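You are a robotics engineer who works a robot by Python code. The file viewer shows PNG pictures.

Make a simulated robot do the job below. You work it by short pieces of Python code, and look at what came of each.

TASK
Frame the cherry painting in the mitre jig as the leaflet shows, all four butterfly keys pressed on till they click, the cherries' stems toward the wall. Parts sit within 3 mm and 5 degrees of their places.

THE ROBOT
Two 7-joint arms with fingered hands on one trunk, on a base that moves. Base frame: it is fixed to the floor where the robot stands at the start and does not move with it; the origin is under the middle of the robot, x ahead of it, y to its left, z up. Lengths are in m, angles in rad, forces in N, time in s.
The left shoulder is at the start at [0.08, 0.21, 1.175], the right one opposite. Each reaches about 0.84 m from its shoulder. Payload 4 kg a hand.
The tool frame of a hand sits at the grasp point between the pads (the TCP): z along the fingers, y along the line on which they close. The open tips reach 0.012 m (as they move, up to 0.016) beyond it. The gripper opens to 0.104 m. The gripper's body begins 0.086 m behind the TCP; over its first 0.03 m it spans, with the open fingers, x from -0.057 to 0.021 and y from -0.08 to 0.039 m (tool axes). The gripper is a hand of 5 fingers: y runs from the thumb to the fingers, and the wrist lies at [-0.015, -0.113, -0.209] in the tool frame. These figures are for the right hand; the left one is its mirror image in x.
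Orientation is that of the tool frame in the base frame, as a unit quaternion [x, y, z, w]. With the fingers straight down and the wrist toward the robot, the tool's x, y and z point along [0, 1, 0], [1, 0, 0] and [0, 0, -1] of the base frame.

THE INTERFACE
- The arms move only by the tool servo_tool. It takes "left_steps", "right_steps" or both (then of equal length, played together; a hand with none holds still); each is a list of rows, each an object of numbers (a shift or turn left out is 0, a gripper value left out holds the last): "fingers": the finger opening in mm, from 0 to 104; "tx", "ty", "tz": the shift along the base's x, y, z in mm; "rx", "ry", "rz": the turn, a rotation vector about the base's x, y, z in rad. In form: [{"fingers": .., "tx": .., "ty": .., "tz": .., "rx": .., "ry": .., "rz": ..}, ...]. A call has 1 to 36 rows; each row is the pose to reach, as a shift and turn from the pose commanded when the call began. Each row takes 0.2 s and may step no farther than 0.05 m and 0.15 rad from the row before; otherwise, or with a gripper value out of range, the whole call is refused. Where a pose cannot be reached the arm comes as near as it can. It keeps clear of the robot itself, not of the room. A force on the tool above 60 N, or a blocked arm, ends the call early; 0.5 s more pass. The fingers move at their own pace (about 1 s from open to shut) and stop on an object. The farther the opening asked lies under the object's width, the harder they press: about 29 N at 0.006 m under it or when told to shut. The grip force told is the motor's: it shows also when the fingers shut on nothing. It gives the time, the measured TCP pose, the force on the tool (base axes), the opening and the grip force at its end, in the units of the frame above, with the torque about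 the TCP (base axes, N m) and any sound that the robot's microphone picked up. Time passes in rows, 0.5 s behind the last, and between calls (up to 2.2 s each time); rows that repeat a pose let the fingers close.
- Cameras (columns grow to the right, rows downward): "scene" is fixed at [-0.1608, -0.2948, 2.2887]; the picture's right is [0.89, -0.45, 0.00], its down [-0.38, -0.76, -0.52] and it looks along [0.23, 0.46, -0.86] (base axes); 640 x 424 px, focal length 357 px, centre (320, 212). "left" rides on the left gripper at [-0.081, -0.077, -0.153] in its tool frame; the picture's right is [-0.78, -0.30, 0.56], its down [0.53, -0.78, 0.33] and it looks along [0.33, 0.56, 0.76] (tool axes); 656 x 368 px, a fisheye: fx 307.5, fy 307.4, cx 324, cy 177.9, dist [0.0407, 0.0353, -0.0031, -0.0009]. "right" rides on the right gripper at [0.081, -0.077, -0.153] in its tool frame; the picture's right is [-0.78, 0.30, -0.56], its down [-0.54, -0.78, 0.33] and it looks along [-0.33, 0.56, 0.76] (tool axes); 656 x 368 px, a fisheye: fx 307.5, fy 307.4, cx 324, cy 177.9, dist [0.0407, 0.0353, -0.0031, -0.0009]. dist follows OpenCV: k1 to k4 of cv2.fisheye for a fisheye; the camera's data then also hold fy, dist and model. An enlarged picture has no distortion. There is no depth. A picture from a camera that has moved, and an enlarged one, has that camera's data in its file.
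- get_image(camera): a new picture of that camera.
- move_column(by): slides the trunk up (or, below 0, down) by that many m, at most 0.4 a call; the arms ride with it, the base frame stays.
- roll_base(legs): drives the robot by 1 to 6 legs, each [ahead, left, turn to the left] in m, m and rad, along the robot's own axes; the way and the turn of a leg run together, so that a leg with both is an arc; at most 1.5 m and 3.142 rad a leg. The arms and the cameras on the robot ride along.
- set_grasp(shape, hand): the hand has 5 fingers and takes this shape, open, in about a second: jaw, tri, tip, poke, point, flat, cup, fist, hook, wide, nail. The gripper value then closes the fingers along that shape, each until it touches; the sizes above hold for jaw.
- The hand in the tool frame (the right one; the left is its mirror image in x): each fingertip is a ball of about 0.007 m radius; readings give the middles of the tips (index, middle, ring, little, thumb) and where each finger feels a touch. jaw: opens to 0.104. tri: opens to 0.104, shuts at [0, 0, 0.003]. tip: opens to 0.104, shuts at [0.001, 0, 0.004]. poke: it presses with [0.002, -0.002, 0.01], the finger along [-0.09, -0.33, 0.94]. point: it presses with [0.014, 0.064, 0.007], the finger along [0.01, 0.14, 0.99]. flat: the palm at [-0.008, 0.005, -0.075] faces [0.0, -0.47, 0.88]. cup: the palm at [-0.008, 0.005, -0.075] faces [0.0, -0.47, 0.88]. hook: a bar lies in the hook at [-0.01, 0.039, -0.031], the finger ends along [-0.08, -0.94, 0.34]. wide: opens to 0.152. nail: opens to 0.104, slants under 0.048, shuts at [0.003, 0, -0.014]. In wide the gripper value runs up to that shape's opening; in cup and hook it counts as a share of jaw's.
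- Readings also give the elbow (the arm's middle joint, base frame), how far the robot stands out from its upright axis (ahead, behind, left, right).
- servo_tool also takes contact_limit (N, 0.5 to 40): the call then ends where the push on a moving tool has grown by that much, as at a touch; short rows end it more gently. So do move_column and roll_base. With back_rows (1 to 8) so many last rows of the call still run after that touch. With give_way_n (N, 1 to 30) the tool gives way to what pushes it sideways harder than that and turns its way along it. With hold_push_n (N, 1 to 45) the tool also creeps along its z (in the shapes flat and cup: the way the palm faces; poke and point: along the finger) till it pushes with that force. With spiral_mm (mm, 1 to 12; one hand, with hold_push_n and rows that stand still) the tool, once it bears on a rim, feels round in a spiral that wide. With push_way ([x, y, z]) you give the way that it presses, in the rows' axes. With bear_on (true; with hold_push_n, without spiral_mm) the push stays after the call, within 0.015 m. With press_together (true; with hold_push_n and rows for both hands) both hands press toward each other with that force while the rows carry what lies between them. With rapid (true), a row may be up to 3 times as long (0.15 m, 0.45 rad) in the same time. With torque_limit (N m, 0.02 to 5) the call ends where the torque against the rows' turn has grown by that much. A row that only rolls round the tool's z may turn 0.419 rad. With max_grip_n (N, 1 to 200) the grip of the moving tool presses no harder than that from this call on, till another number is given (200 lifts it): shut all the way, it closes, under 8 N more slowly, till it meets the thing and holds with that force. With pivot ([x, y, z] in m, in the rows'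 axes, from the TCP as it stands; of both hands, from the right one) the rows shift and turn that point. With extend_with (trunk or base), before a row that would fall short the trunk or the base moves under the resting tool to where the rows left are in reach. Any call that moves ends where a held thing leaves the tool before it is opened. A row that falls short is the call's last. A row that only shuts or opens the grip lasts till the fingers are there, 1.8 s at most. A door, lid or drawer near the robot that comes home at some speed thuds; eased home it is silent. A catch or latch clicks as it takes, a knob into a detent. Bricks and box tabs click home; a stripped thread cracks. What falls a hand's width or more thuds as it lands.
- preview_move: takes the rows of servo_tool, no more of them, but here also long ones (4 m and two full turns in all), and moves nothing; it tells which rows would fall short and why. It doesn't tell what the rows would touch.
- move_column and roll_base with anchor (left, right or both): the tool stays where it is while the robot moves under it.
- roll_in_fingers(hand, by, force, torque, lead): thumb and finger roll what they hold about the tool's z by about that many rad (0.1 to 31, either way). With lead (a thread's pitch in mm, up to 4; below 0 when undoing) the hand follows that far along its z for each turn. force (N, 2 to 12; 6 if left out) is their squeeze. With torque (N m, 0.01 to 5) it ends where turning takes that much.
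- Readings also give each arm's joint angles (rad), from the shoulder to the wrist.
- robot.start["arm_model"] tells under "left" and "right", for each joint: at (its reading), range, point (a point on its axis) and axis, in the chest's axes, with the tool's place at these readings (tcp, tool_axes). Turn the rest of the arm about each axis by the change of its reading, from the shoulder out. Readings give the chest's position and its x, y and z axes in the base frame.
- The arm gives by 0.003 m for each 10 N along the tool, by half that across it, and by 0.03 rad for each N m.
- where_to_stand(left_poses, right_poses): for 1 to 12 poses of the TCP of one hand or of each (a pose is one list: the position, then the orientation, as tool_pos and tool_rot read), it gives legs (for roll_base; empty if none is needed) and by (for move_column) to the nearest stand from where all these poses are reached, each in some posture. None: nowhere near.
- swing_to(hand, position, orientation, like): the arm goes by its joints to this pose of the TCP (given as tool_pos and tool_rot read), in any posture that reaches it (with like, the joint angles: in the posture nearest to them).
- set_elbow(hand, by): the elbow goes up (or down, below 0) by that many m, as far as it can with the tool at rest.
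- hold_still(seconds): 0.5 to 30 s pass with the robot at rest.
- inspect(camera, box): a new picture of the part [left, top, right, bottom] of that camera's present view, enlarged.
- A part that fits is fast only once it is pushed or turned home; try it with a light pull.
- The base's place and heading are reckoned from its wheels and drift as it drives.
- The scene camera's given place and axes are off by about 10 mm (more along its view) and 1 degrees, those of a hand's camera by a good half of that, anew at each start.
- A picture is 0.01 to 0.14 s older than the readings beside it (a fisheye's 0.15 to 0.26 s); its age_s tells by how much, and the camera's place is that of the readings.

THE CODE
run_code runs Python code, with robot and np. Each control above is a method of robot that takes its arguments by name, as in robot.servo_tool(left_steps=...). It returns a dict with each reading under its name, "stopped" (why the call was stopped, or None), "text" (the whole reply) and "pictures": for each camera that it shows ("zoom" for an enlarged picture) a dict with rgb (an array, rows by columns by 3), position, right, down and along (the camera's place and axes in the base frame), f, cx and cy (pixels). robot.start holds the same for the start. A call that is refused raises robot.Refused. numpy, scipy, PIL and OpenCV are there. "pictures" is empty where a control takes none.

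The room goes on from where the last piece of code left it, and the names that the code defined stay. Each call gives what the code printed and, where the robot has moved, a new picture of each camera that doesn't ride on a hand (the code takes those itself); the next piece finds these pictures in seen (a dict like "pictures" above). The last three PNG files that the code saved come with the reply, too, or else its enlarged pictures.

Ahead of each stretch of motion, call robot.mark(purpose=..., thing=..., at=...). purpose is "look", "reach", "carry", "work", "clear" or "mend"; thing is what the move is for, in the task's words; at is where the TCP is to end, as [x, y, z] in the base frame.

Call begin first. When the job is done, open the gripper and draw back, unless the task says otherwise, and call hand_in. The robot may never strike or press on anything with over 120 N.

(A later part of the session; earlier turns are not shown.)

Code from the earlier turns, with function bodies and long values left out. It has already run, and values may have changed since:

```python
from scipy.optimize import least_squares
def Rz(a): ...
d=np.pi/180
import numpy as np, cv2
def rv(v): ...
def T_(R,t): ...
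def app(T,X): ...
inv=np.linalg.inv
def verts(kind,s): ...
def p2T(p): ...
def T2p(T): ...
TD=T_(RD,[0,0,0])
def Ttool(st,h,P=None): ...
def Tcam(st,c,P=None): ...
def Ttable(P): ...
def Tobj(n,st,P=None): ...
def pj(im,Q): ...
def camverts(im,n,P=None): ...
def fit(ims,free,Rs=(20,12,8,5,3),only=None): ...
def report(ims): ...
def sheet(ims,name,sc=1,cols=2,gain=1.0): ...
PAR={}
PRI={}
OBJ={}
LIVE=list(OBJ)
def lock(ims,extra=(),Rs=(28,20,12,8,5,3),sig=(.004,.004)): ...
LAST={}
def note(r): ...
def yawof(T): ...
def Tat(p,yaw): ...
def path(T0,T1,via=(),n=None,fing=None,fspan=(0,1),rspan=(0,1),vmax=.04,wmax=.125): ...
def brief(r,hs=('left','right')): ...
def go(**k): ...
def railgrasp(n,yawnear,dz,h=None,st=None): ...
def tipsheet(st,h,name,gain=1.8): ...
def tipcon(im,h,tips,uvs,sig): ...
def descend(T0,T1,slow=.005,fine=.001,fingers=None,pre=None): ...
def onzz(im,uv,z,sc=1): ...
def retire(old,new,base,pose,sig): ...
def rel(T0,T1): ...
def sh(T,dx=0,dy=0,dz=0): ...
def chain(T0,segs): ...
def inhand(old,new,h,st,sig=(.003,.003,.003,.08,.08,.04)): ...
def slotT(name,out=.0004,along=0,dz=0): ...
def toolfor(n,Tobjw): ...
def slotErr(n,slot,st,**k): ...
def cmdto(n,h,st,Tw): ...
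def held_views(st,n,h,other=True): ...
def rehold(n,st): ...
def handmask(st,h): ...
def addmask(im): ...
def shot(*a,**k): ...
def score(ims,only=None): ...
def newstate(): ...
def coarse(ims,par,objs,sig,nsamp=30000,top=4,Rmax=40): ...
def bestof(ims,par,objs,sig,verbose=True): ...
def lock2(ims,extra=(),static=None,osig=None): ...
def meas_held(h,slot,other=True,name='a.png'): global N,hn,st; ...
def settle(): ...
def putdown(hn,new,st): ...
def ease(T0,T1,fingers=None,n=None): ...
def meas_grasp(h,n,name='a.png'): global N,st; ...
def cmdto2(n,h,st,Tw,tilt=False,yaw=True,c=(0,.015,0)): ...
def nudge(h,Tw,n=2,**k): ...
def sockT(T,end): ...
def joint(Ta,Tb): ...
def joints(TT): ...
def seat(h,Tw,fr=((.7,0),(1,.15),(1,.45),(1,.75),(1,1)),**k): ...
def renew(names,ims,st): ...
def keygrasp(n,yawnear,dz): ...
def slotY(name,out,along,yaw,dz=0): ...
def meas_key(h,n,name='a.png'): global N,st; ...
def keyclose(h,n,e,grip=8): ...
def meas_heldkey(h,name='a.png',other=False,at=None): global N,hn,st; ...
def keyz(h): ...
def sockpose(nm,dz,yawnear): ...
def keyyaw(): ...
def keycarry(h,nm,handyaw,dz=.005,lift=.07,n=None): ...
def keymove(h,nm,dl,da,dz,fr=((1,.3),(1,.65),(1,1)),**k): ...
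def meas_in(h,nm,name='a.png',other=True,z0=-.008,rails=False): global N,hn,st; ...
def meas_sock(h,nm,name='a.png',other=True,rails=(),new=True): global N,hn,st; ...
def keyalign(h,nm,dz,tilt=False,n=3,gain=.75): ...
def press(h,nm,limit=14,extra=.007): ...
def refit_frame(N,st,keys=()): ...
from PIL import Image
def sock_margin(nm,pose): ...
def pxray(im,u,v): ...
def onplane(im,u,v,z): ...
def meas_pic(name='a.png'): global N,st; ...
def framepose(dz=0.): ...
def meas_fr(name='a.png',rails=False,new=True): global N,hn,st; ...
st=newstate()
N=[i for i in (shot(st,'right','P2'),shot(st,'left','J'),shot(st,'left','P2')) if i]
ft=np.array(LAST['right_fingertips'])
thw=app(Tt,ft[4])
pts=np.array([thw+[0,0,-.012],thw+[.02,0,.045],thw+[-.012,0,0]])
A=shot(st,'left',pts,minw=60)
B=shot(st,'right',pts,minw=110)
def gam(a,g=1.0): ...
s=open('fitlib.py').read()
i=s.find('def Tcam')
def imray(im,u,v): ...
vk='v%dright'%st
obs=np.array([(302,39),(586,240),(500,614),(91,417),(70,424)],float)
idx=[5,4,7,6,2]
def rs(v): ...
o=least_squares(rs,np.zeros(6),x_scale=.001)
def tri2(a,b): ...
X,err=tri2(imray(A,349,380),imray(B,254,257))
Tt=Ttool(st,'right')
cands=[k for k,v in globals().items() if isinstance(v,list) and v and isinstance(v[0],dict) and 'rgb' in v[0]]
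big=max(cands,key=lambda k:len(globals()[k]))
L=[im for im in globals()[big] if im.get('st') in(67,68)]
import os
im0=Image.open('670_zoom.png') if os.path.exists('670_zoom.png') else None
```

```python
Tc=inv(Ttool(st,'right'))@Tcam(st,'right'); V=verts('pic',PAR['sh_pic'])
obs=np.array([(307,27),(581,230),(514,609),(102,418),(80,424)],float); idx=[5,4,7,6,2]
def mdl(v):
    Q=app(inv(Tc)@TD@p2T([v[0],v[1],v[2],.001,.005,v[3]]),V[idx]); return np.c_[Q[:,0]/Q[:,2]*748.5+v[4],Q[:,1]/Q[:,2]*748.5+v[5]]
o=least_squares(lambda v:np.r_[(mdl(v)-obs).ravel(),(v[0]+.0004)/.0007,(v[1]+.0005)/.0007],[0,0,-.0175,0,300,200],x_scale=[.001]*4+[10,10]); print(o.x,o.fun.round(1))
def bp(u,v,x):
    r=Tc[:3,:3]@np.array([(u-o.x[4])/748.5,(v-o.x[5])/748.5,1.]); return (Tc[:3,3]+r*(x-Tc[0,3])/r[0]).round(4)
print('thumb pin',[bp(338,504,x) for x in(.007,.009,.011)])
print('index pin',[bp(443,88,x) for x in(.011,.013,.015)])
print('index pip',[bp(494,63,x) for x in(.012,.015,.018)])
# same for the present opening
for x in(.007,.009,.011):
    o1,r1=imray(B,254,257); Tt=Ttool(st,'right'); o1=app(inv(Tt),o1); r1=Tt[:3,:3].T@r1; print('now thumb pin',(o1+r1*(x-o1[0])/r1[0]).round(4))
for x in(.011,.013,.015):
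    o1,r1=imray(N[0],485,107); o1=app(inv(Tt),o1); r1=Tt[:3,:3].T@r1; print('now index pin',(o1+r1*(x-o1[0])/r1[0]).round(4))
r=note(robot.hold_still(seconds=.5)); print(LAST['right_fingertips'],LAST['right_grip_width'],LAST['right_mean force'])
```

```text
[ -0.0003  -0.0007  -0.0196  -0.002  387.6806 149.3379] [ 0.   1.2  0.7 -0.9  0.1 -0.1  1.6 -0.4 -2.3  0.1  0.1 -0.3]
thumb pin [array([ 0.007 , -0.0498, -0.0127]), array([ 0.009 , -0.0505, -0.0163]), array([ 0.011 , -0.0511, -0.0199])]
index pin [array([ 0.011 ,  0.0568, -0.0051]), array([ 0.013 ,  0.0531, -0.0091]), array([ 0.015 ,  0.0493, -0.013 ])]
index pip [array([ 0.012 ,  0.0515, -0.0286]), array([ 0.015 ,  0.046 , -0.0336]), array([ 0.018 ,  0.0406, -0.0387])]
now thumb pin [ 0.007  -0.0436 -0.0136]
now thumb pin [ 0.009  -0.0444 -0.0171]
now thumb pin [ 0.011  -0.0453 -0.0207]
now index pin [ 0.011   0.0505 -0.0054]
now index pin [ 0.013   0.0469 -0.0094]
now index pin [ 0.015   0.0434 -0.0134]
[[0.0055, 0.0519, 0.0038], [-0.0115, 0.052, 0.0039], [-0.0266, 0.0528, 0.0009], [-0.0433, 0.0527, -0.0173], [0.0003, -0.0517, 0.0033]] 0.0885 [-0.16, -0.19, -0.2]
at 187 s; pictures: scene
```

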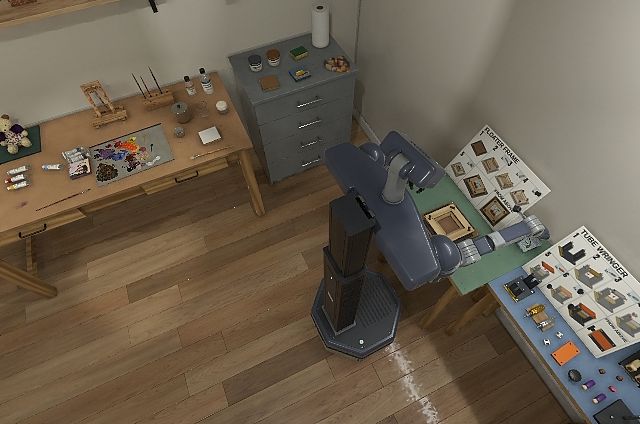

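```python
TP=Tobj('P2',st); yp=np.arctan2(TP[1,0],TP[0,0])
Tg=Tat(app(TP,np.array([.001,0.0005,.0137])),yp); Tg[:3,:3]=rv(-1.5*d*TP[:3,1])@Tg[:3,:3]
T0=Ttool(st,'right'); g=rel(T0,Tg); print(g)
def fr_(a,z,f): return dict(tx=g['tx']*a,ty=g['ty']*a,tz=z,rx=g['rx']*a,ry=g['ry']*a,rz=g['rz']*a,fingers=f)
rows=[fr_(.4,0.,108.),fr_(.8,-1.,117.),fr_(1,-5.,117.),fr_(1,g['tz']*.5,117.),fr_(1,g['tz']*.8,117.),fr_(1,g['tz'],117.)]
pv=robot.preview_move(right_steps=rows)['text']; assert pv.startswith('every row'),pv
robot.mark(purpose='mend',thing='cherry painting',at=list(map(float,Tg[:3,3])))
r=go(right_steps=rows,contact_limit=5); settle()
def meas_pic(n,name='a.png'):
    global st,N
    st=newstate(); N=[i for i in (shot(st,'right',n),shot(st,'left','J'),shot(st,'left',n)) if i]
    for im in N: im['objs']=list(LIVE); im['B']={}
    lock2(N); report(N); e=T2p(inv(Tobj(n,st))@Ttool(st,'right')@TD); print('tool in P',(e[:3]*1000).round(1),(e[3:]/d).round(1))
    ft=app(inv(Tobj(n,st))@Ttool(st,'right'),np.array(LAST['right_fingertips'])); print('tips in P',(ft*1000).round(1)); sheet([N[0],N[2]],name,cols=2,gain=1.4); return e
e=meas_pic('P2')
```

```text
{'tx': 6.685796997759619, 'ty': 2.325036205925314, 'tz': -26.49301816903915, 'rx': -0.0006753772683419388, 'ry': -0.01957813146882215, 'rz': -0.007753055702553015}
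t 188.9 stopped: None
  right pos [ 0.9902 -0.0501  0.8155] yaw -5.10 tilt [ 0.028 -0.004] F [-0.8, -0.5, 0.4] M [-0.02, -0.01, 0.02] grip 0.1151 0.1 q [-0.089, 0.904, 0.271, 0.583, -0.232, -0.796, 0.026]
  > right_fingertips: [[0.0052, 0.0606, 0.0017], [-0.0107, 0.0661, -0.0004], [-0.0285, 0.0655, -0.0027], [-0.0434, 0.0631, -0.0233], [-0.0002, -0.0662, -0.0025]]
  > right joints allow a turn about the tool's z of: [0.698, -0.698]
v71left scores [1058]
v71right scores [194]
71 right 729  P2:248/510(0.12)
71 left 1018  Left_58:164/259(0.16) Far_49:170/276(0.26) Right_49:282/308(0.08) Near_58:229/253(0.17) J:379/616(0.51) P2:31/44(0.42) KNR_45_76:30/39(0.26) KFR_53:29/37(0.24) KNL_64:35/53(0.67)
71 left 2109  P2:129/370(0.32)
tool in P [ 0.1  0.8 13.9] [-0.2 -1.6 -0.1]
tips in P [[ 60.7   5.9  13.9]
 [ 66.1 -10.   16.2]
 [ 65.4 -27.8  18.5]
 [ 62.4 -42.6  39.1]
 [-66.2   0.7  14.5]]
at 189 s; pictures: scene, a.png
```

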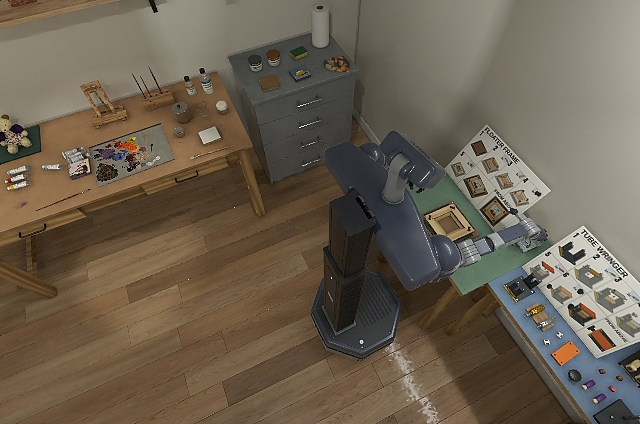

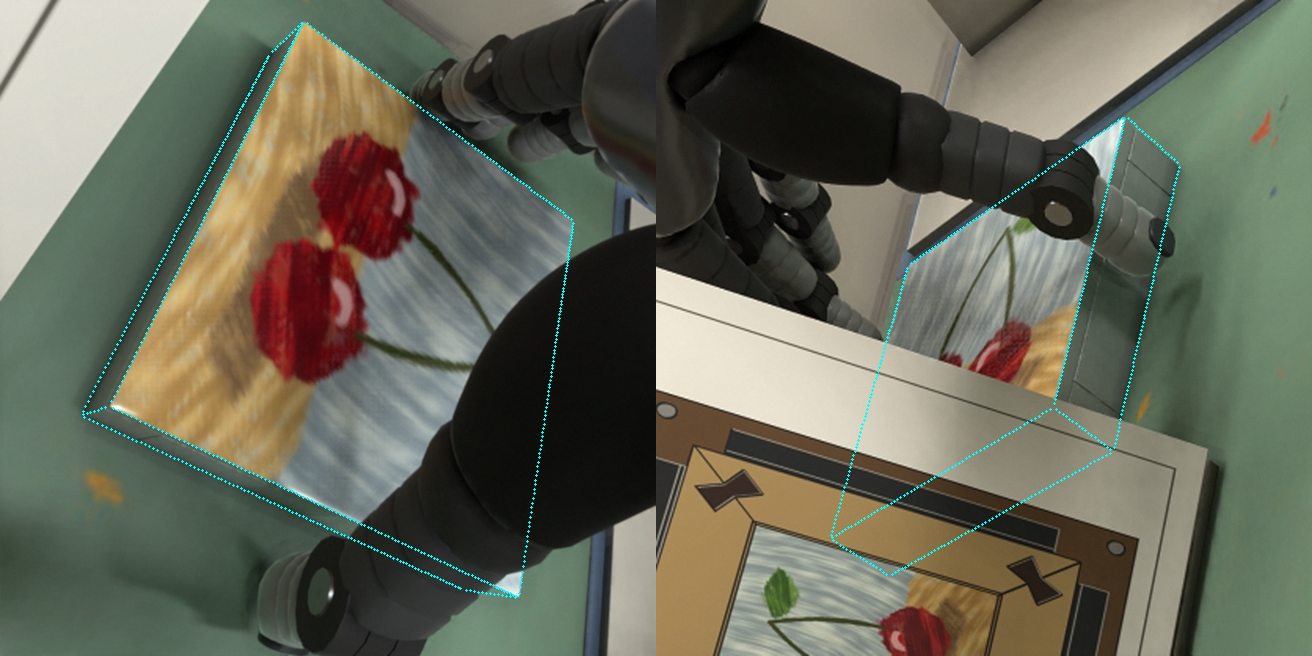

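```python
r=go(right_steps=[dict(fingers=90.)],max_grip_n=10); settle()
print(LAST['right_touch'],LAST['right_fingertips'],LAST['right_grip_width'],LAST['right_finger_force'],LAST['right_mean force'])
e=meas_pic('P2')
```

```text
t 190.7 stopped: None
  right pos [ 0.9897 -0.0506  0.8173] yaw -5.10 tilt [ 0.028 -0.004] F [0.4, -0.1, 2.0] M [0.01, 0.17, -0.03] grip 0.0926 9.9 q [-0.089, 0.906, 0.272, 0.583, -0.232, -0.798, 0.024]
  > left_mean force: [-0.14, 0.03, -0.06]
  > right_mean force: [-0.24, -0.26, 1.24]
  > right_fingertips: [[0.0061, 0.0526, 0.0036], [-0.0108, 0.054, 0.0041], [-0.0277, 0.0541, -0.0003], [-0.0435, 0.0473, -0.0149], [-0.0005, -0.0591, 0.0008]]
  > right_touch: [[0.006, 0.0478, -0.0013], [-0.0116, 0.0476, 0.0037], [-0.0285, 0.0486, 0.0004], -, [-0.0002, -0.053, -0.0043]]
  > right joints allow a turn about the tool's z of: [0.698, -0.698]
[[0.0064, 0.0481, 0.0002], [-0.0113, 0.0473, 0.0037], [-0.028, 0.0495, 0.0006], None, [-0.0003, -0.0529, -0.0034]] [[0.0068, 0.0537, 0.0033], [-0.0108, 0.054, 0.0041], [-0.0277, 0.0541, -0.0003], [-0.042, 0.0437, -0.0126], [-0.0005, -0.0591, 0.0008]] 0.0964 10.1 [0.08, -0.23, 2.4]
v72left scores [903, 900]
v72right scores [184, 152, 183, 183]
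72 right 740  P2:234/524(0.20)
72 left 1018  Left_58:163/259(0.12) Far_49:181/275(0.40) Right_49:276/308(0.21) Near_58:186/253(0.52) J:375/616(0.44) P2:24/47(0.58) KNR_45_76:33/39(0.42) KFR_53:27/37(0.59) KNL_64:26/53(0.91)
72 left 2109  P2:65/367(0.94)
tool in P [ 3.3  1.  14.1] [-0.3 -0.7 -0.4]
tips in P [[ 57.1   7.4  11.5]
 [ 57.3 -10.2  10.7]
 [ 57.3 -27.1  15.2]
 [ 46.6 -41.2  27.5]
 [-55.7   0.9  12.6]]
at 191 s; pictures: scene, a.png
```

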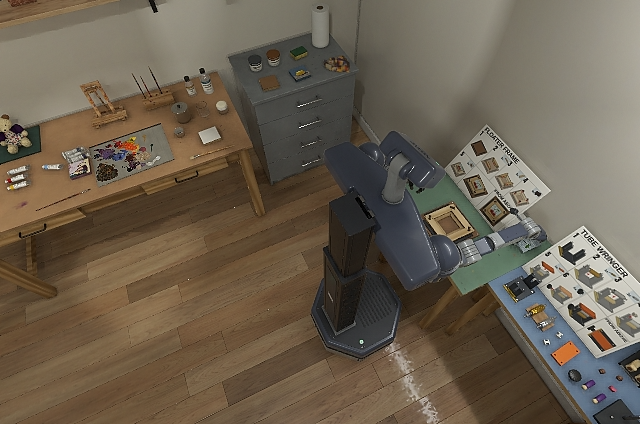

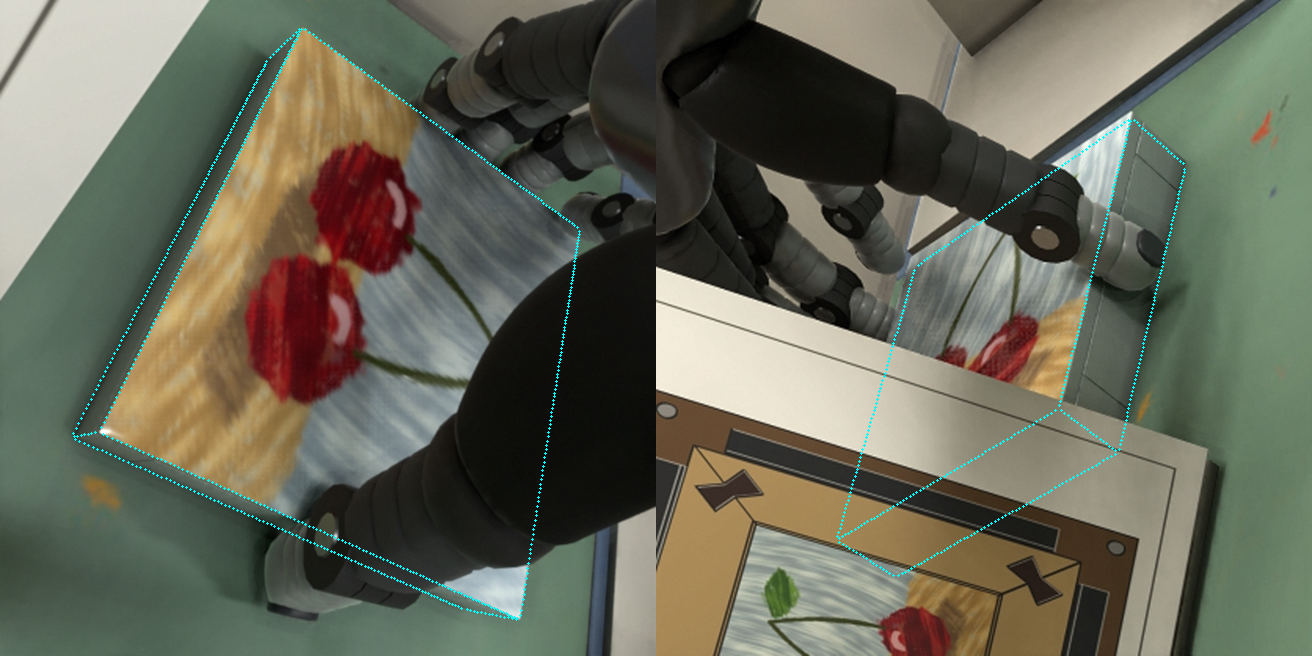

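```python
pin=T2p(inv(Ttool(st,'right')@TD)@Tobj('P2',st)); retire('P2','Pg','right',pin,(.002,.002,.002,.05,.05,.05)); hn='Pg'
robot.mark(purpose='carry',thing='cherry painting',at=[0.7218,0.1708,0.845])
r=go(right_steps=[dict(tz=2.5),dict(tz=6.),dict(tz=9.)]); settle()
print(LAST['right_touch'],LAST['right_fingertips'],LAST['right_grip_width'],LAST['right_finger_force'],LAST['right_mean force'])
def meas_air(name='a.png'):
    global st,hn,N
    st=newstate(); k='Pg_%d_%d'%(st,len(OBJ)); retire(hn,k,'right',PAR[hn].copy(),(.002,.002,.003,.05,.05,.05)); hn=k
    N=[i for i in (shot(st,'right',hn),shot(st,'left','J'),shot(st,'left',hn)) if i]
    lock2(N[1:2])
    for im in N: im['objs']=list(LIVE); im['B']={}
    fit(N[:1],{hn},Rs=(12,8,6,4,3,2),only=[hn]); report(N[:1]); p=PAR[hn]; print(hn,'in hand',(p[:3]*1000).round(2),(p[3:]/d).round(1),'world',T2p(Tobj(hn,st))); sheet([N[0],N[2]],name,cols=2,gain=1.4)
print(pin); meas_air()
```

```text
t 192.1 stopped: None
  right pos [ 0.9918 -0.05    0.8224] yaw -5.03 tilt [ 0.025 -0.007] F [-0.6, 0.2, 1.1] M [0.01, 0.09, -0.02] grip 0.0943 9.8 q [-0.087, 0.918, 0.271, 0.585, -0.232, -0.817, 0.024]
  > right_fingertips: [[0.0062, 0.0521, 0.0049], [-0.0108, 0.054, 0.0041], [-0.029, 0.0526, 0.0005], [-0.042, 0.0437, -0.0126], [0.0002, -0.0594, 0.0022]]
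  > right_touch: [[0.0063, 0.0477, 0.0014], [-0.0109, 0.0479, 0.004], [-0.0277, 0.0481, 0.0004], -, [0.0001, -0.0541, 0.0032]]
  > right joints allow a turn about the tool's z of: [0.698, -0.698]
[[0.0058, 0.0485, 0.0011], [-0.0113, 0.0481, 0.0044], [-0.0279, 0.0485, 0.0007], None, [0.0002, -0.0534, 0.0048]] [[0.0062, 0.0521, 0.0049], [-0.0108, 0.054, 0.0041], [-0.028, 0.053, 0.0009], [-0.042, 0.0437, -0.0126], [0.0002, -0.0594, 0.0022]] 0.0949 9.7 [-0.82, 0.15, 1.15]
[-0.0035 -0.0009 -0.0141  0.0053  0.0123  0.0065]
v73left scores [953]
73 right 727  Pg_73_109:297/509(0.15)
Pg_73_109 in hand [ -2.84  -1.26 -17.83] [-0.  -3.6  0.2] world [ 0.9889 -0.0517  0.808  -0.0132 -0.086  -0.0853]
at 193 s; pictures: scene, a.png
```

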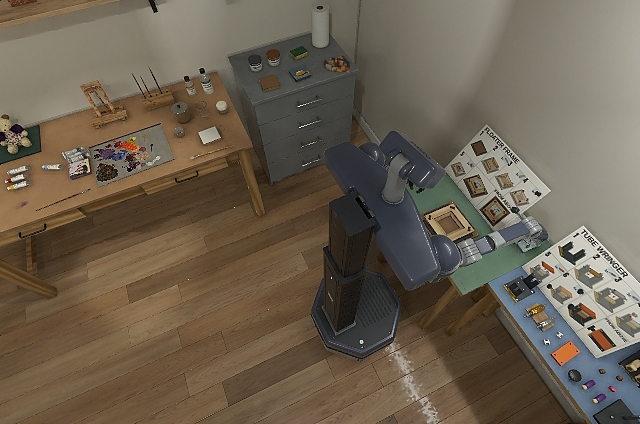

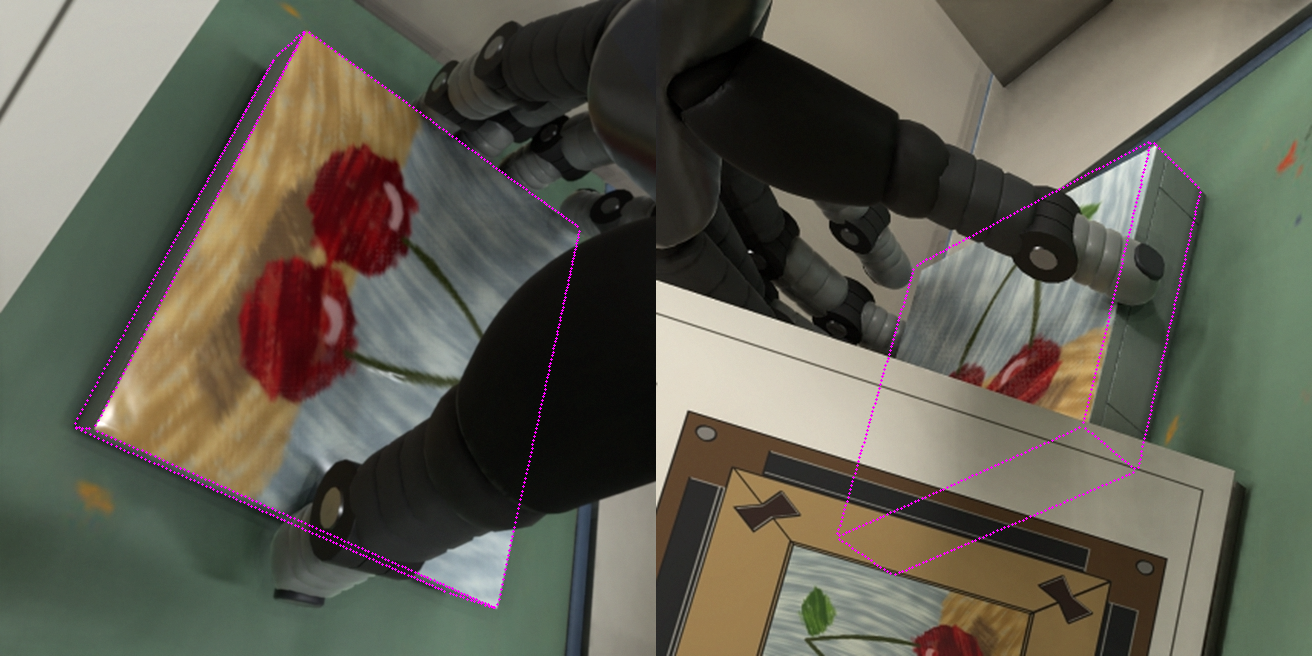

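```python
A=shot(st,'right',box=[0,0,656,368]); B=shot(st,'left',np.array([[.6,-.35,.8],[.9,-.35,.8],[.9,-.1,.8],[.6,-.1,.8],[.75,-.25,.92]]))
C=shot(st,'scene',np.array([[.55,-.4,.8],[1.0,-.4,.8],[1.0,.1,.8],[.55,.1,.8]]))
def grid(im):
    import cv2
    a=gam(im['rgb'],.95).copy(); T=inv(Tcam(im['st'],im['cam']))
    for x in np.arange(.6,.95,.1):
        for y in np.arange(-.35,.06,.1):
            q=app(T,np.array([[x,y,.802]]))
            if q[0,2]>.02:
                u,v=pj(im,q)[0]; cv2.circle(a,(int(u),int(v)),2,(255,0,0),-1); cv2.putText(a,'%.1f,%.2f'%(x,y),(int(u)+3,int(v)),0,.35,(160,0,0),1)
    return a
Image.fromarray(np.hstack([grid(B),grid(A)])).save('a.png'); Image.fromarray(grid(C)).resize((1280,848)).save('b.png')
def leanT(p,yaw,lean): 
    T=Tat(p,yaw); T[:3,:3]=rv(lean*np.array([np.cos(yaw),np.sin(yaw),0]))@T[:3,:3]; return T
for c in ([.76,-.04,.817],[.72,.171,.86],[.722,.171,.842]):
    c=np.array(c); TL=leanT(c+[0,.058,0],-2.2*d,-25*d); TR=leanT(c-[0,.058,0],-2.2*d,25*d)
    print('cams',app(TL,np.array([-.081,-.077,-.153])),app(TR,np.array([.081,-.077,-.153])),'wrists',app(TL,np.array([.015,-.113,-.209])),app(TR,np.array([-.015,-.113,-.209])))
    print(robot.preview_move(left_steps=[rel(Ttool(st,'left'),TL)],right_steps=[rel(Ttool(st,'right'),TR)])['text'][:500])
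```

```text
cams [0.6827 0.0122 0.9899] [ 0.6834 -0.0863  0.9899] wrists [0.651  0.1242 1.0001] [ 0.6432 -0.1955  1.0001]
every row is in reach
left fingertips at the last pose, as now bent (base frame): [[0.774, 0.016, 0.811], [0.756, 0.045, 0.855], [0.754, 0.064, 0.855], [0.753, 0.077, 0.857], [0.743, 0.018, 0.813]]
right fingertips at the last pose, as now bent (base frame): [[0.812, -0.093, 0.814], [0.814, -0.108, 0.807], [0.812, -0.125, 0.802], [0.802, -0.143, 0.809], [0.701, -0.095, 0.813]]
cams [0.6427 0.2232 1.0329] [0.6434 0.1247 1.0329] wrists [0.611  0.3352 1.0431] [0.6032 0.0155 1.0431]
every row is in reach
left fingertips at the last pose, as now bent (base frame): [[0.734, 0.227, 0.854], [0.716, 0.256, 0.898], [0.714, 0.275, 0.898], [0.713, 0.288, 0.9], [0.703, 0.229, 0.856]]
right fingertips at the last pose, as now bent (base frame): [[0.772, 0.118, 0.857], [0.774, 0.103, 0.85], [0.772, 0.086, 0.845], [0.762, 0.068, 0.852], [0.661, 0.116, 0.856]]
cams [0.6447 0.2232 1.0149] [0.6454 0.1247 1.0149] wrists [0.613  0.3352 1.0251] [0.6052 0.0155 1.0251]
every row is in reach
left fingertips at the last pose, as now bent (base frame): [[0.736, 0.227, 0.836], [0.718, 0.256, 0.88], [0.716, 0.275, 0.88], [0.715, 0.288, 0.882], [0.705, 0.229, 0.838]]
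right fingertips at the last pose, as now bent (base frame): [[0.774, 0.118, 0.839], [0.776, 0.103, 0.832], [0.774, 0.086, 0.827], [0.764, 0.068, 0.834], [0.663, 0.116, 0.838]]
at 193 s; pictures: scene, a.png, b.png
```

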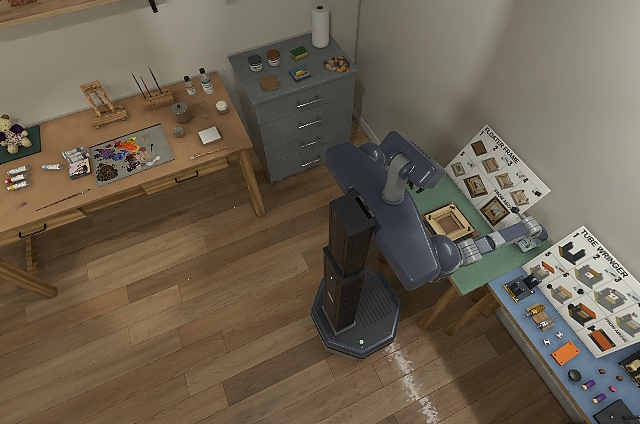

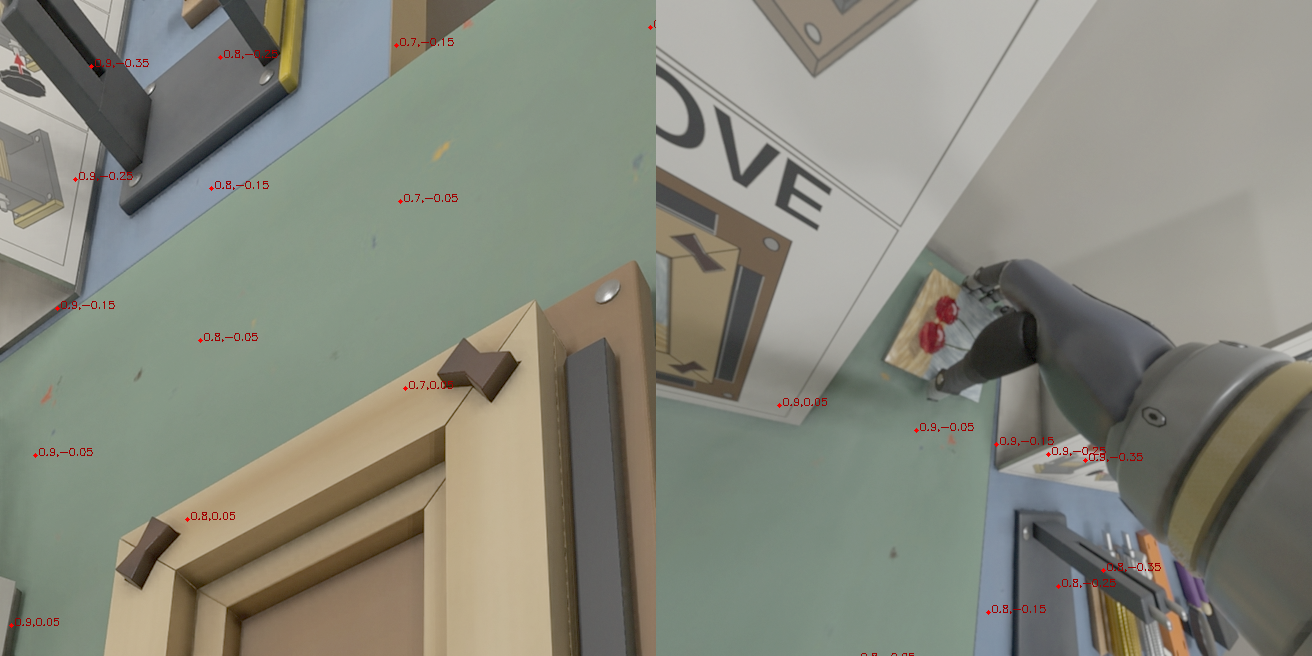

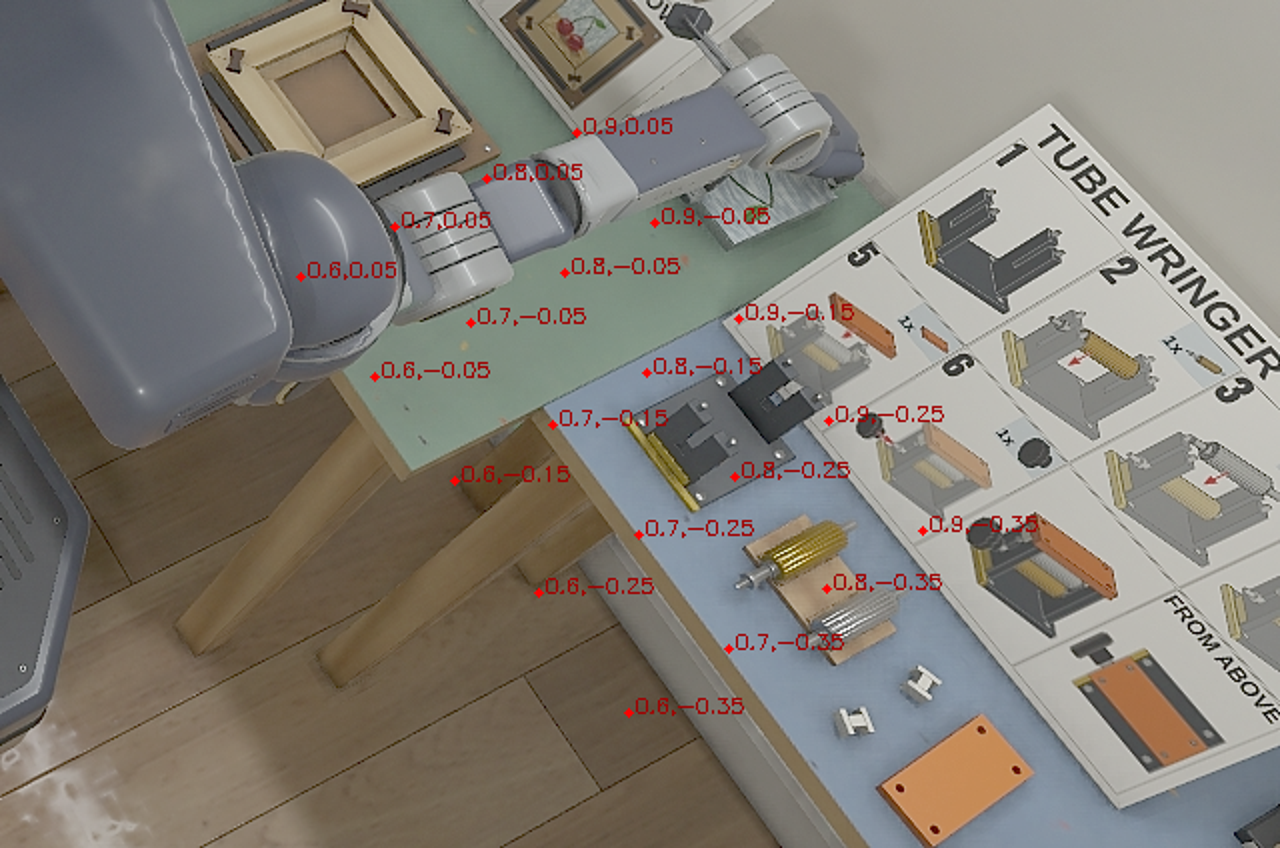

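```python
ax=-1.5*d*np.array([np.sin(5*d),np.cos(5*d),0])
def r_(z,a,f): return dict(tx=-1.5*a,tz=z,rx=float(ax[0]*a),ry=float(ax[1]*a),fingers=f)
robot.mark(purpose='mend',thing='cherry painting',at=[0.989,-0.052,0.816])
r=go(right_steps=[r_(-3.,0,97.),r_(-6.,.2,102.),r_(-7.5,.7,107.),r_(-8.5,1,107.),r_(-8.5,1,90.)],max_grip_n=4); settle(); settle()
print(LAST['right_touch'],LAST['right_fingertips'],LAST['right_grip_width'],LAST['right_finger_force'],LAST['right_mean force'])
st=newstate(); PAR[hn][:]=T2p(inv(Ttool(st,'right')@TD)@T_(Rz(-.0853),[.9875,-.0517,.8019])); meas_air()
```

```text
t 194.8 stopped: None
  right pos [ 0.99   -0.0511  0.8165] yaw -5.02 tilt [ 0.051 -0.008] F [-0.5, -0.2, 0.2] M [0.01, 0.0, -0.02] grip 0.0925 3.9 q [-0.093, 0.881, 0.272, 0.614, -0.223, -0.78, 0.021]
  > right_fingertips: [[0.0055, 0.0557, 0.0041], [-0.0111, 0.0554, 0.0035], [-0.0268, 0.0557, 0.0002], [-0.0426, 0.0487, -0.0158], [-0.0006, -0.0598, 0.0008]]
  > right_touch: [[0.0067, 0.0491, 0.0005], -, [-0.0271, 0.0487, -0.0009], -, [0.0, -0.0529, -0.0045]]
  > right joints allow a turn about the tool's z of: [0.698, -0.698]
[[0.006, 0.0494, 0.0003], None, [-0.0269, 0.0491, 0.0007], None, [-0.0012, -0.0531, -0.0053]] [[0.0055, 0.0557, 0.0041], [-0.0111, 0.0554, 0.0035], [-0.0268, 0.0557, 0.0002], [-0.0426, 0.0487, -0.0158], [0.0002, -0.0609, 0.0015]] 0.1002 4.0 [-0.02, -0.04, 1.29]
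v75left scores [954]
75 right 734  Pg_75_110:235/517(0.62)
Pg_75_110 in hand [ -3.24  -1.14 -15.2 ] [-1.   1.9 -0.5] world [ 0.9873 -0.0525  0.8012 -0.0223 -0.0124 -0.0977]
at 196 s; pictures: scene, a.png
```

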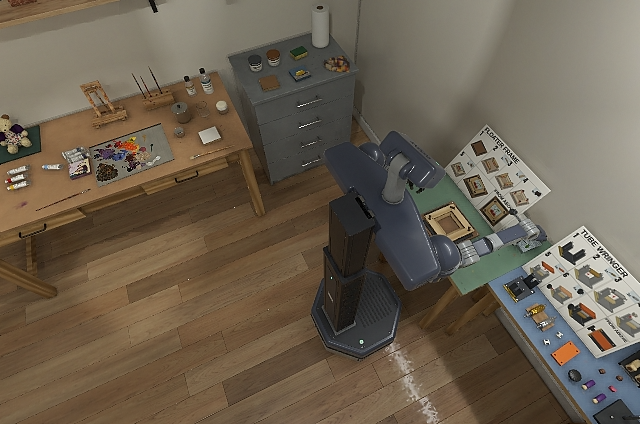

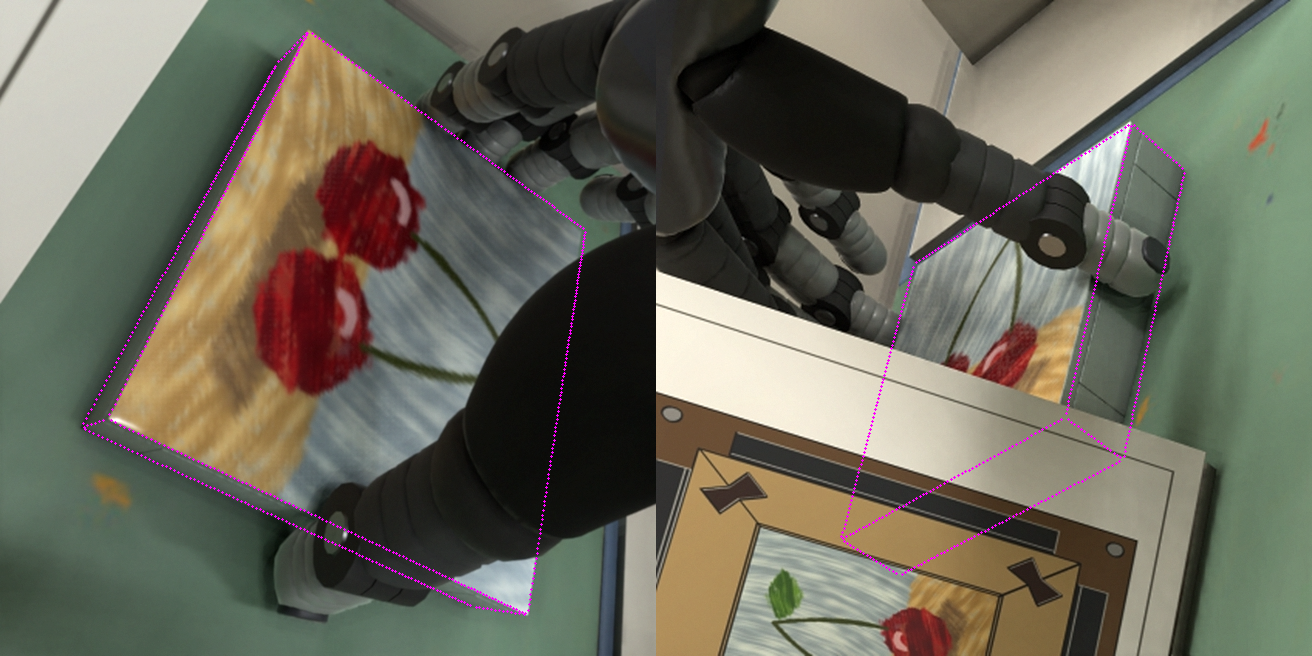

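```python
T0=Ttool(st,'right'); Pw=T_(Rz(-.088),[.9873,-.0522,.8019]); Pt=T_(Rz(87.8*d),[.71,-.04,.8019+.003])
T1=Pt@inv(Pw)@T0; Pin=inv(T0)@Pw
rr=path(T0,T1,via=[T0[:3,3]+[-.05,-.003,.004],[.80,-.06,T1[2,3]]],n=20,rspan=(.28,1.))
cls=[]
for a in rr:
    T=T_(rv([a['rx'],a['ry'],a['rz']])@T0[:3,:3],T0[:3,3]+np.array([a['tx'],a['ty'],a['tz']])/1000)
    W=np.r_[app(T@Pin,V),app(T,np.array([[.016,.07,0],[-.052,.07,0],[.012,-.072,0],[-.012,-.072,0]]))]
    cls.append((np.hypot(np.maximum(0,.893-W[:,0]),np.maximum(0,.028-W[:,1])).min(),np.hypot(np.maximum(0,W[:,0]-.84),np.maximum(0,.052-W[:,1])).min(),W[:,1].min()+.15))
print(np.array(cls).round(3).T, max(np.diff([0]+[a['rz'] for a in rr])))
assert np.min(cls)>.008
pv=robot.preview_move(right_steps=rr)['text']; assert pv.startswith('every row'),pv
robot.mark(purpose='carry',thing='cherry painting',at=list(map(float,T1[:3,3])))
r=go(right_steps=rr); settle()
print(LAST['right_touch'],LAST['right_fingertips'],LAST['right_grip_width'],LAST['right_finger_force'],LAST['right_mean force'])
PAR[hn][:]=T2p(inv(TD)@Pin)
try: e=meas_fr()
except Exception as ex: print('fit',ex)
```

```text
[[0.025 0.026 0.027 0.027 0.029 0.035 0.031 0.027 0.022 0.024 0.035 0.041 0.059 0.063 0.064 0.073 0.086 0.102 0.116 0.129]
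 [0.105 0.097 0.087 0.077 0.068 0.059 0.058 0.063 0.07  0.056 0.04  0.035 0.033 0.032 0.032 0.027 0.024 0.022 0.02  0.019]
 [0.04  0.039 0.039 0.038 0.038 0.04  0.043 0.038 0.033 0.029 0.026 0.025 0.025 0.027 0.03  0.034 0.034 0.036 0.038 0.04 ]] 0.13480750689383647
t 200.2 stopped: None
  right pos [ 0.7099 -0.0378  0.8189] yaw 87.82 tilt [0.001 0.054] F [0.0, 0.6, 0.6] M [-0.05, 0.03, -0.02] grip 0.0977 4.3 q [0.18, 0.401, 0.134, 1.353, 0.656, -1.89, -1.672]
  > right_fingertips: [[0.0055, 0.0557, 0.0041], [-0.0111, 0.0554, 0.0035], [-0.0268, 0.0557, 0.0002], [-0.0426, 0.0487, -0.0158], [-0.0004, -0.0604, 0.001]]
  > right_touch: [[0.0064, 0.0485, 0.0011], [-0.0105, 0.049, 0.0047], [-0.0274, 0.0492, 0.0015], -, [-0.0001, -0.0522, -0.0022]]
  > right joints allow a turn about the tool's z of: [5.061, -2.094]
[[0.0067, 0.0487, 0.0011], [-0.0118, 0.049, 0.0032], [-0.0274, 0.0486, 0.0009], None, [0.0001, -0.0523, -0.002]] [[0.0055, 0.0557, 0.0041], [-0.0111, 0.0554, 0.0035], [-0.0268, 0.0557, 0.0002], [-0.0426, 0.0487, -0.0158], [-0.0004, -0.0604, 0.001]] 0.0975 3.6 [-0.32, -0.28, 0.38]
v76left scores [1199]
v76right scores [645]
Ph_76_111 scores [463, 461, 457, 456]
76 right 962  Ph_76_111:96/127(0.12) Left_58:295/318(0.26) Far_49:121/224(0.34) Right_49:187/295(0.37) Near_58:110/212(0.94) J:216/496(0.71) KFL_44:24/40(0.82) KNR_45_76:13/61(1.59) KNL_64:7/17(0.76)
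76 left 1018  Ph_76_111:49/95(0.25) Left_58:165/259(0.15) Far_49:174/276(0.27) Right_49:284/309(0.16) Near_58:224/253(0.29) J:382/616(0.48) KNR_45_76:31/39(0.28) KFR_53:29/37(0.18) KNL_64:34/53(0.71)
76 right 733  Ph_76_111:310/512(0.17) J:18/121(0.61)
76 left 2327  Ph_76_111:231/374(0.17) Right_49:262/266(0.30) Near_58:63/98(0.72) KNR_45_76:70/97(0.36)
Ph_76_111 in hand [ -2.88  -0.31 -17.01] [-0.1  1.7 -0.7] tool [ 0.709  -0.0361  0.8209]
opening [0.1047 0.1052] painting vs place (local x=+y base, y=-x base) [-209.27    4.5   -18.32] [ 0.02 -1.2  -0.72]
at 201 s; pictures: scene, a.png
```

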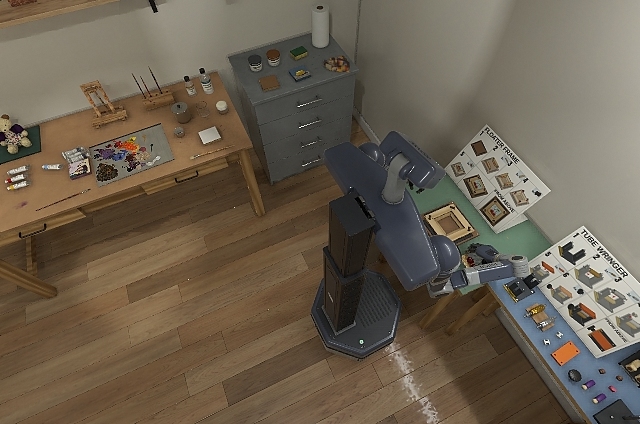

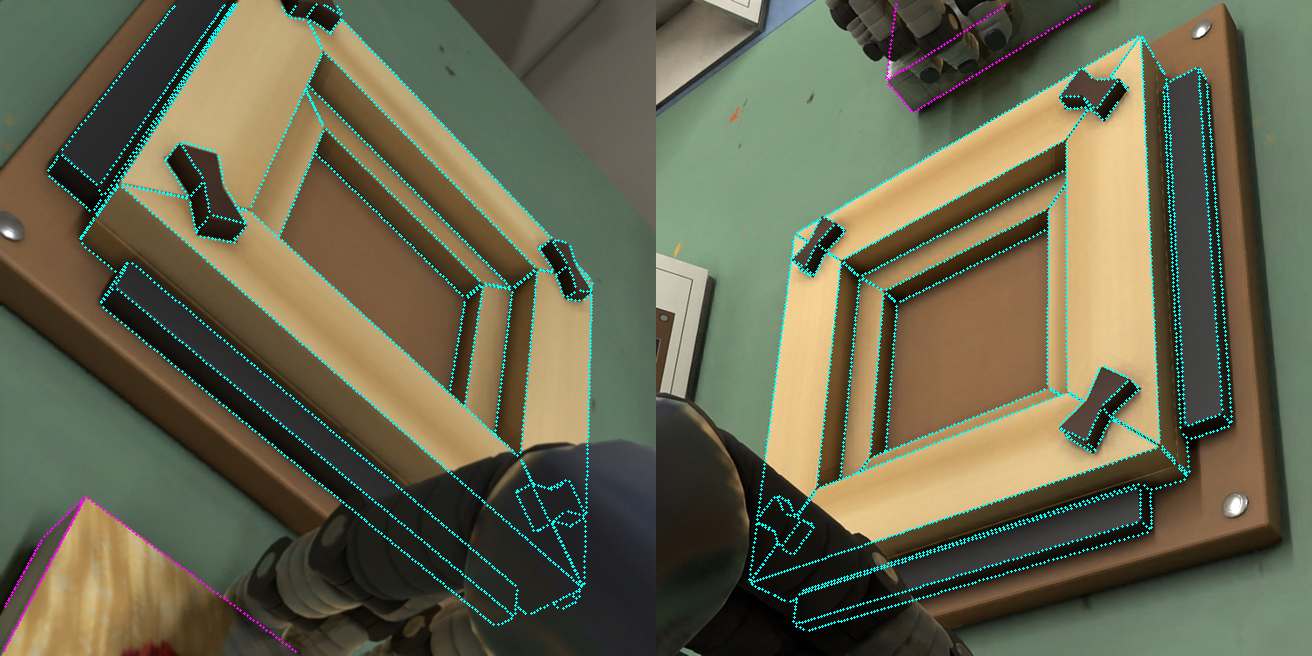

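```python
Pw=Tobj(hn,st); T0=Ttool(st,'right'); print(T2p(Pw))
T1=Tat([.672,-.037,.852],87*d); T1[:3,:3]=rv([0,-7*d,0])@T1[:3,:3]
rr=[dict(tz=-1.5,fingers=104.),dict(tz=0.,fingers=112.)]+path(T0,T1,via=[T0[:3,3]+[0,0,.035]],n=5,rspan=(.35,1))
rr[2].update(tx=0.,ty=0.)
for a in rr: print({k:round(v,2) for k,v in a.items()})
pv=robot.preview_move(right_steps=rr)['text']; assert pv.startswith('every row'),pv
robot.mark(purpose='mend',thing='cherry painting',at=[.645,-.035,.819])
r=go(right_steps=rr)
r=note(robot.set_grasp(shape='tip',hand='right')); brief(r,['right']); settle()
st=newstate(); p=T2p(inv(Ttable(PAR))@Pw); p[2:5]=0; retire(hn,'P3','table',p,(.003,.003,.0001,.001,.001,.04))
N=[i for i in (shot(st,'right','P3'),shot(st,'left','P3'),shot(st,'right','J'),shot(st,'left','J')) if i]
for im in N: im['objs']=list(LIVE); im['B']={}
lock2(N,['P3'],osig=[.002,.002,.0001,.001,.001,.02]); report(N); print(T2p(Tobj('P3',st))); sheet(N[:2],'a.png',cols=2,gain=1.4)
Image.fromarray(gam(N[1]['rgb'])).save('b.png')
```

```text
[ 0.7092 -0.0381  0.8037  0.0208 -0.0001  1.5198]
{'tz': -1.5, 'fingers': 104.0}
{'tz': 0.0, 'fingers': 112.0}
{'tx': 0.0, 'ty': 0.0, 'tz': 8.63, 'rx': -0.0, 'ry': -0.0, 'rz': -0.0}
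{'tx': -5.03, 'ty': -0.13, 'tz': 20.51, 'rx': -0.0, 'ry': -0.01, 'rz': -0.0}
{'tx': -15.9, 'ty': -0.4, 'tz': 29.17, 'rx': -0.02, 'ry': -0.04, 'rz': -0.01}
{'tx': -28.38, 'ty': -0.71, 'tz': 31.48, 'rx': -0.04, 'ry': -0.09, 'rz': -0.01}
{'tx': -37.03, 'ty': -0.93, 'tz': 31.12, 'rx': -0.05, 'ry': -0.12, 'rz': -0.02}
t 202.7 stopped: None
  right pos [ 0.6703 -0.0381  0.8489] yaw 86.93 tilt [0.12  0.001] F [0.3, 0.3, -0.6] M [-0.01, -0.01, -0.02] grip 0.1098 0.1 q [0.183, 0.232, 0.145, 1.691, 0.675, -1.927, -1.646]
  > right_fingertips: [[0.0056, 0.0599, 0.0016], [-0.011, 0.0626, 0.0023], [-0.0269, 0.0641, -0.0014], [-0.0432, 0.0603, -0.023], [0.0003, -0.0627, -0.0002]]
  > right joints allow a turn about the tool's z of: [2.967, -0.175]
t 203.6 stopped: None
  right pos [ 0.6702 -0.0381  0.849 ] yaw 86.93 tilt [0.12  0.003] F [-1.0, 1.0, 0.0] M [-0.02, 0.01, -0.03] grip 0.1035 0.1 q [0.183, 0.234, 0.145, 1.691, 0.675, -1.927, -1.646]
  > right_fingertips: [[0.0006, 0.0582, 0.0028], [-0.0087, -0.0034, -0.0421], [-0.0255, -0.0081, -0.0508], [-0.0373, -0.0089, -0.057], [-0.0003, -0.0603, 0.0007]]
v77left scores [1195]
v77right scores [527]
P3 scores [569]
77 right 897  P3:275/497(0.19)
77 left 2327  P3:325/370(0.14) Right_49:277/281(0.39) Near_58:69/108(0.75) KNR_45_76:71/97(0.32)
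77 right 863  P3:64/74(0.18) Left_58:239/268(0.32) Far_49:90/201(0.26) Right_49:100/216(0.29) Near_58:138/180(0.34) J:237/539(0.62) KFL_44:18/29(0.91) KNR_45_76:7/49(1.32) KNL_64:6/37(1.34)
77 left 1018  P3:89/97(0.22) Left_58:164/259(0.14) Far_49:177/276(0.28) Right_49:286/309(0.17) Near_58:223/253(0.30) J:376/616(0.48) KNR_45_76:32/39(0.23) KFR_53:29/37(0.19) KNL_64:33/53(0.69)
[ 0.7091 -0.0391  0.802   0.0005  0.0014  1.5191]
at 204 s; pictures: scene, a.png, b.png
```

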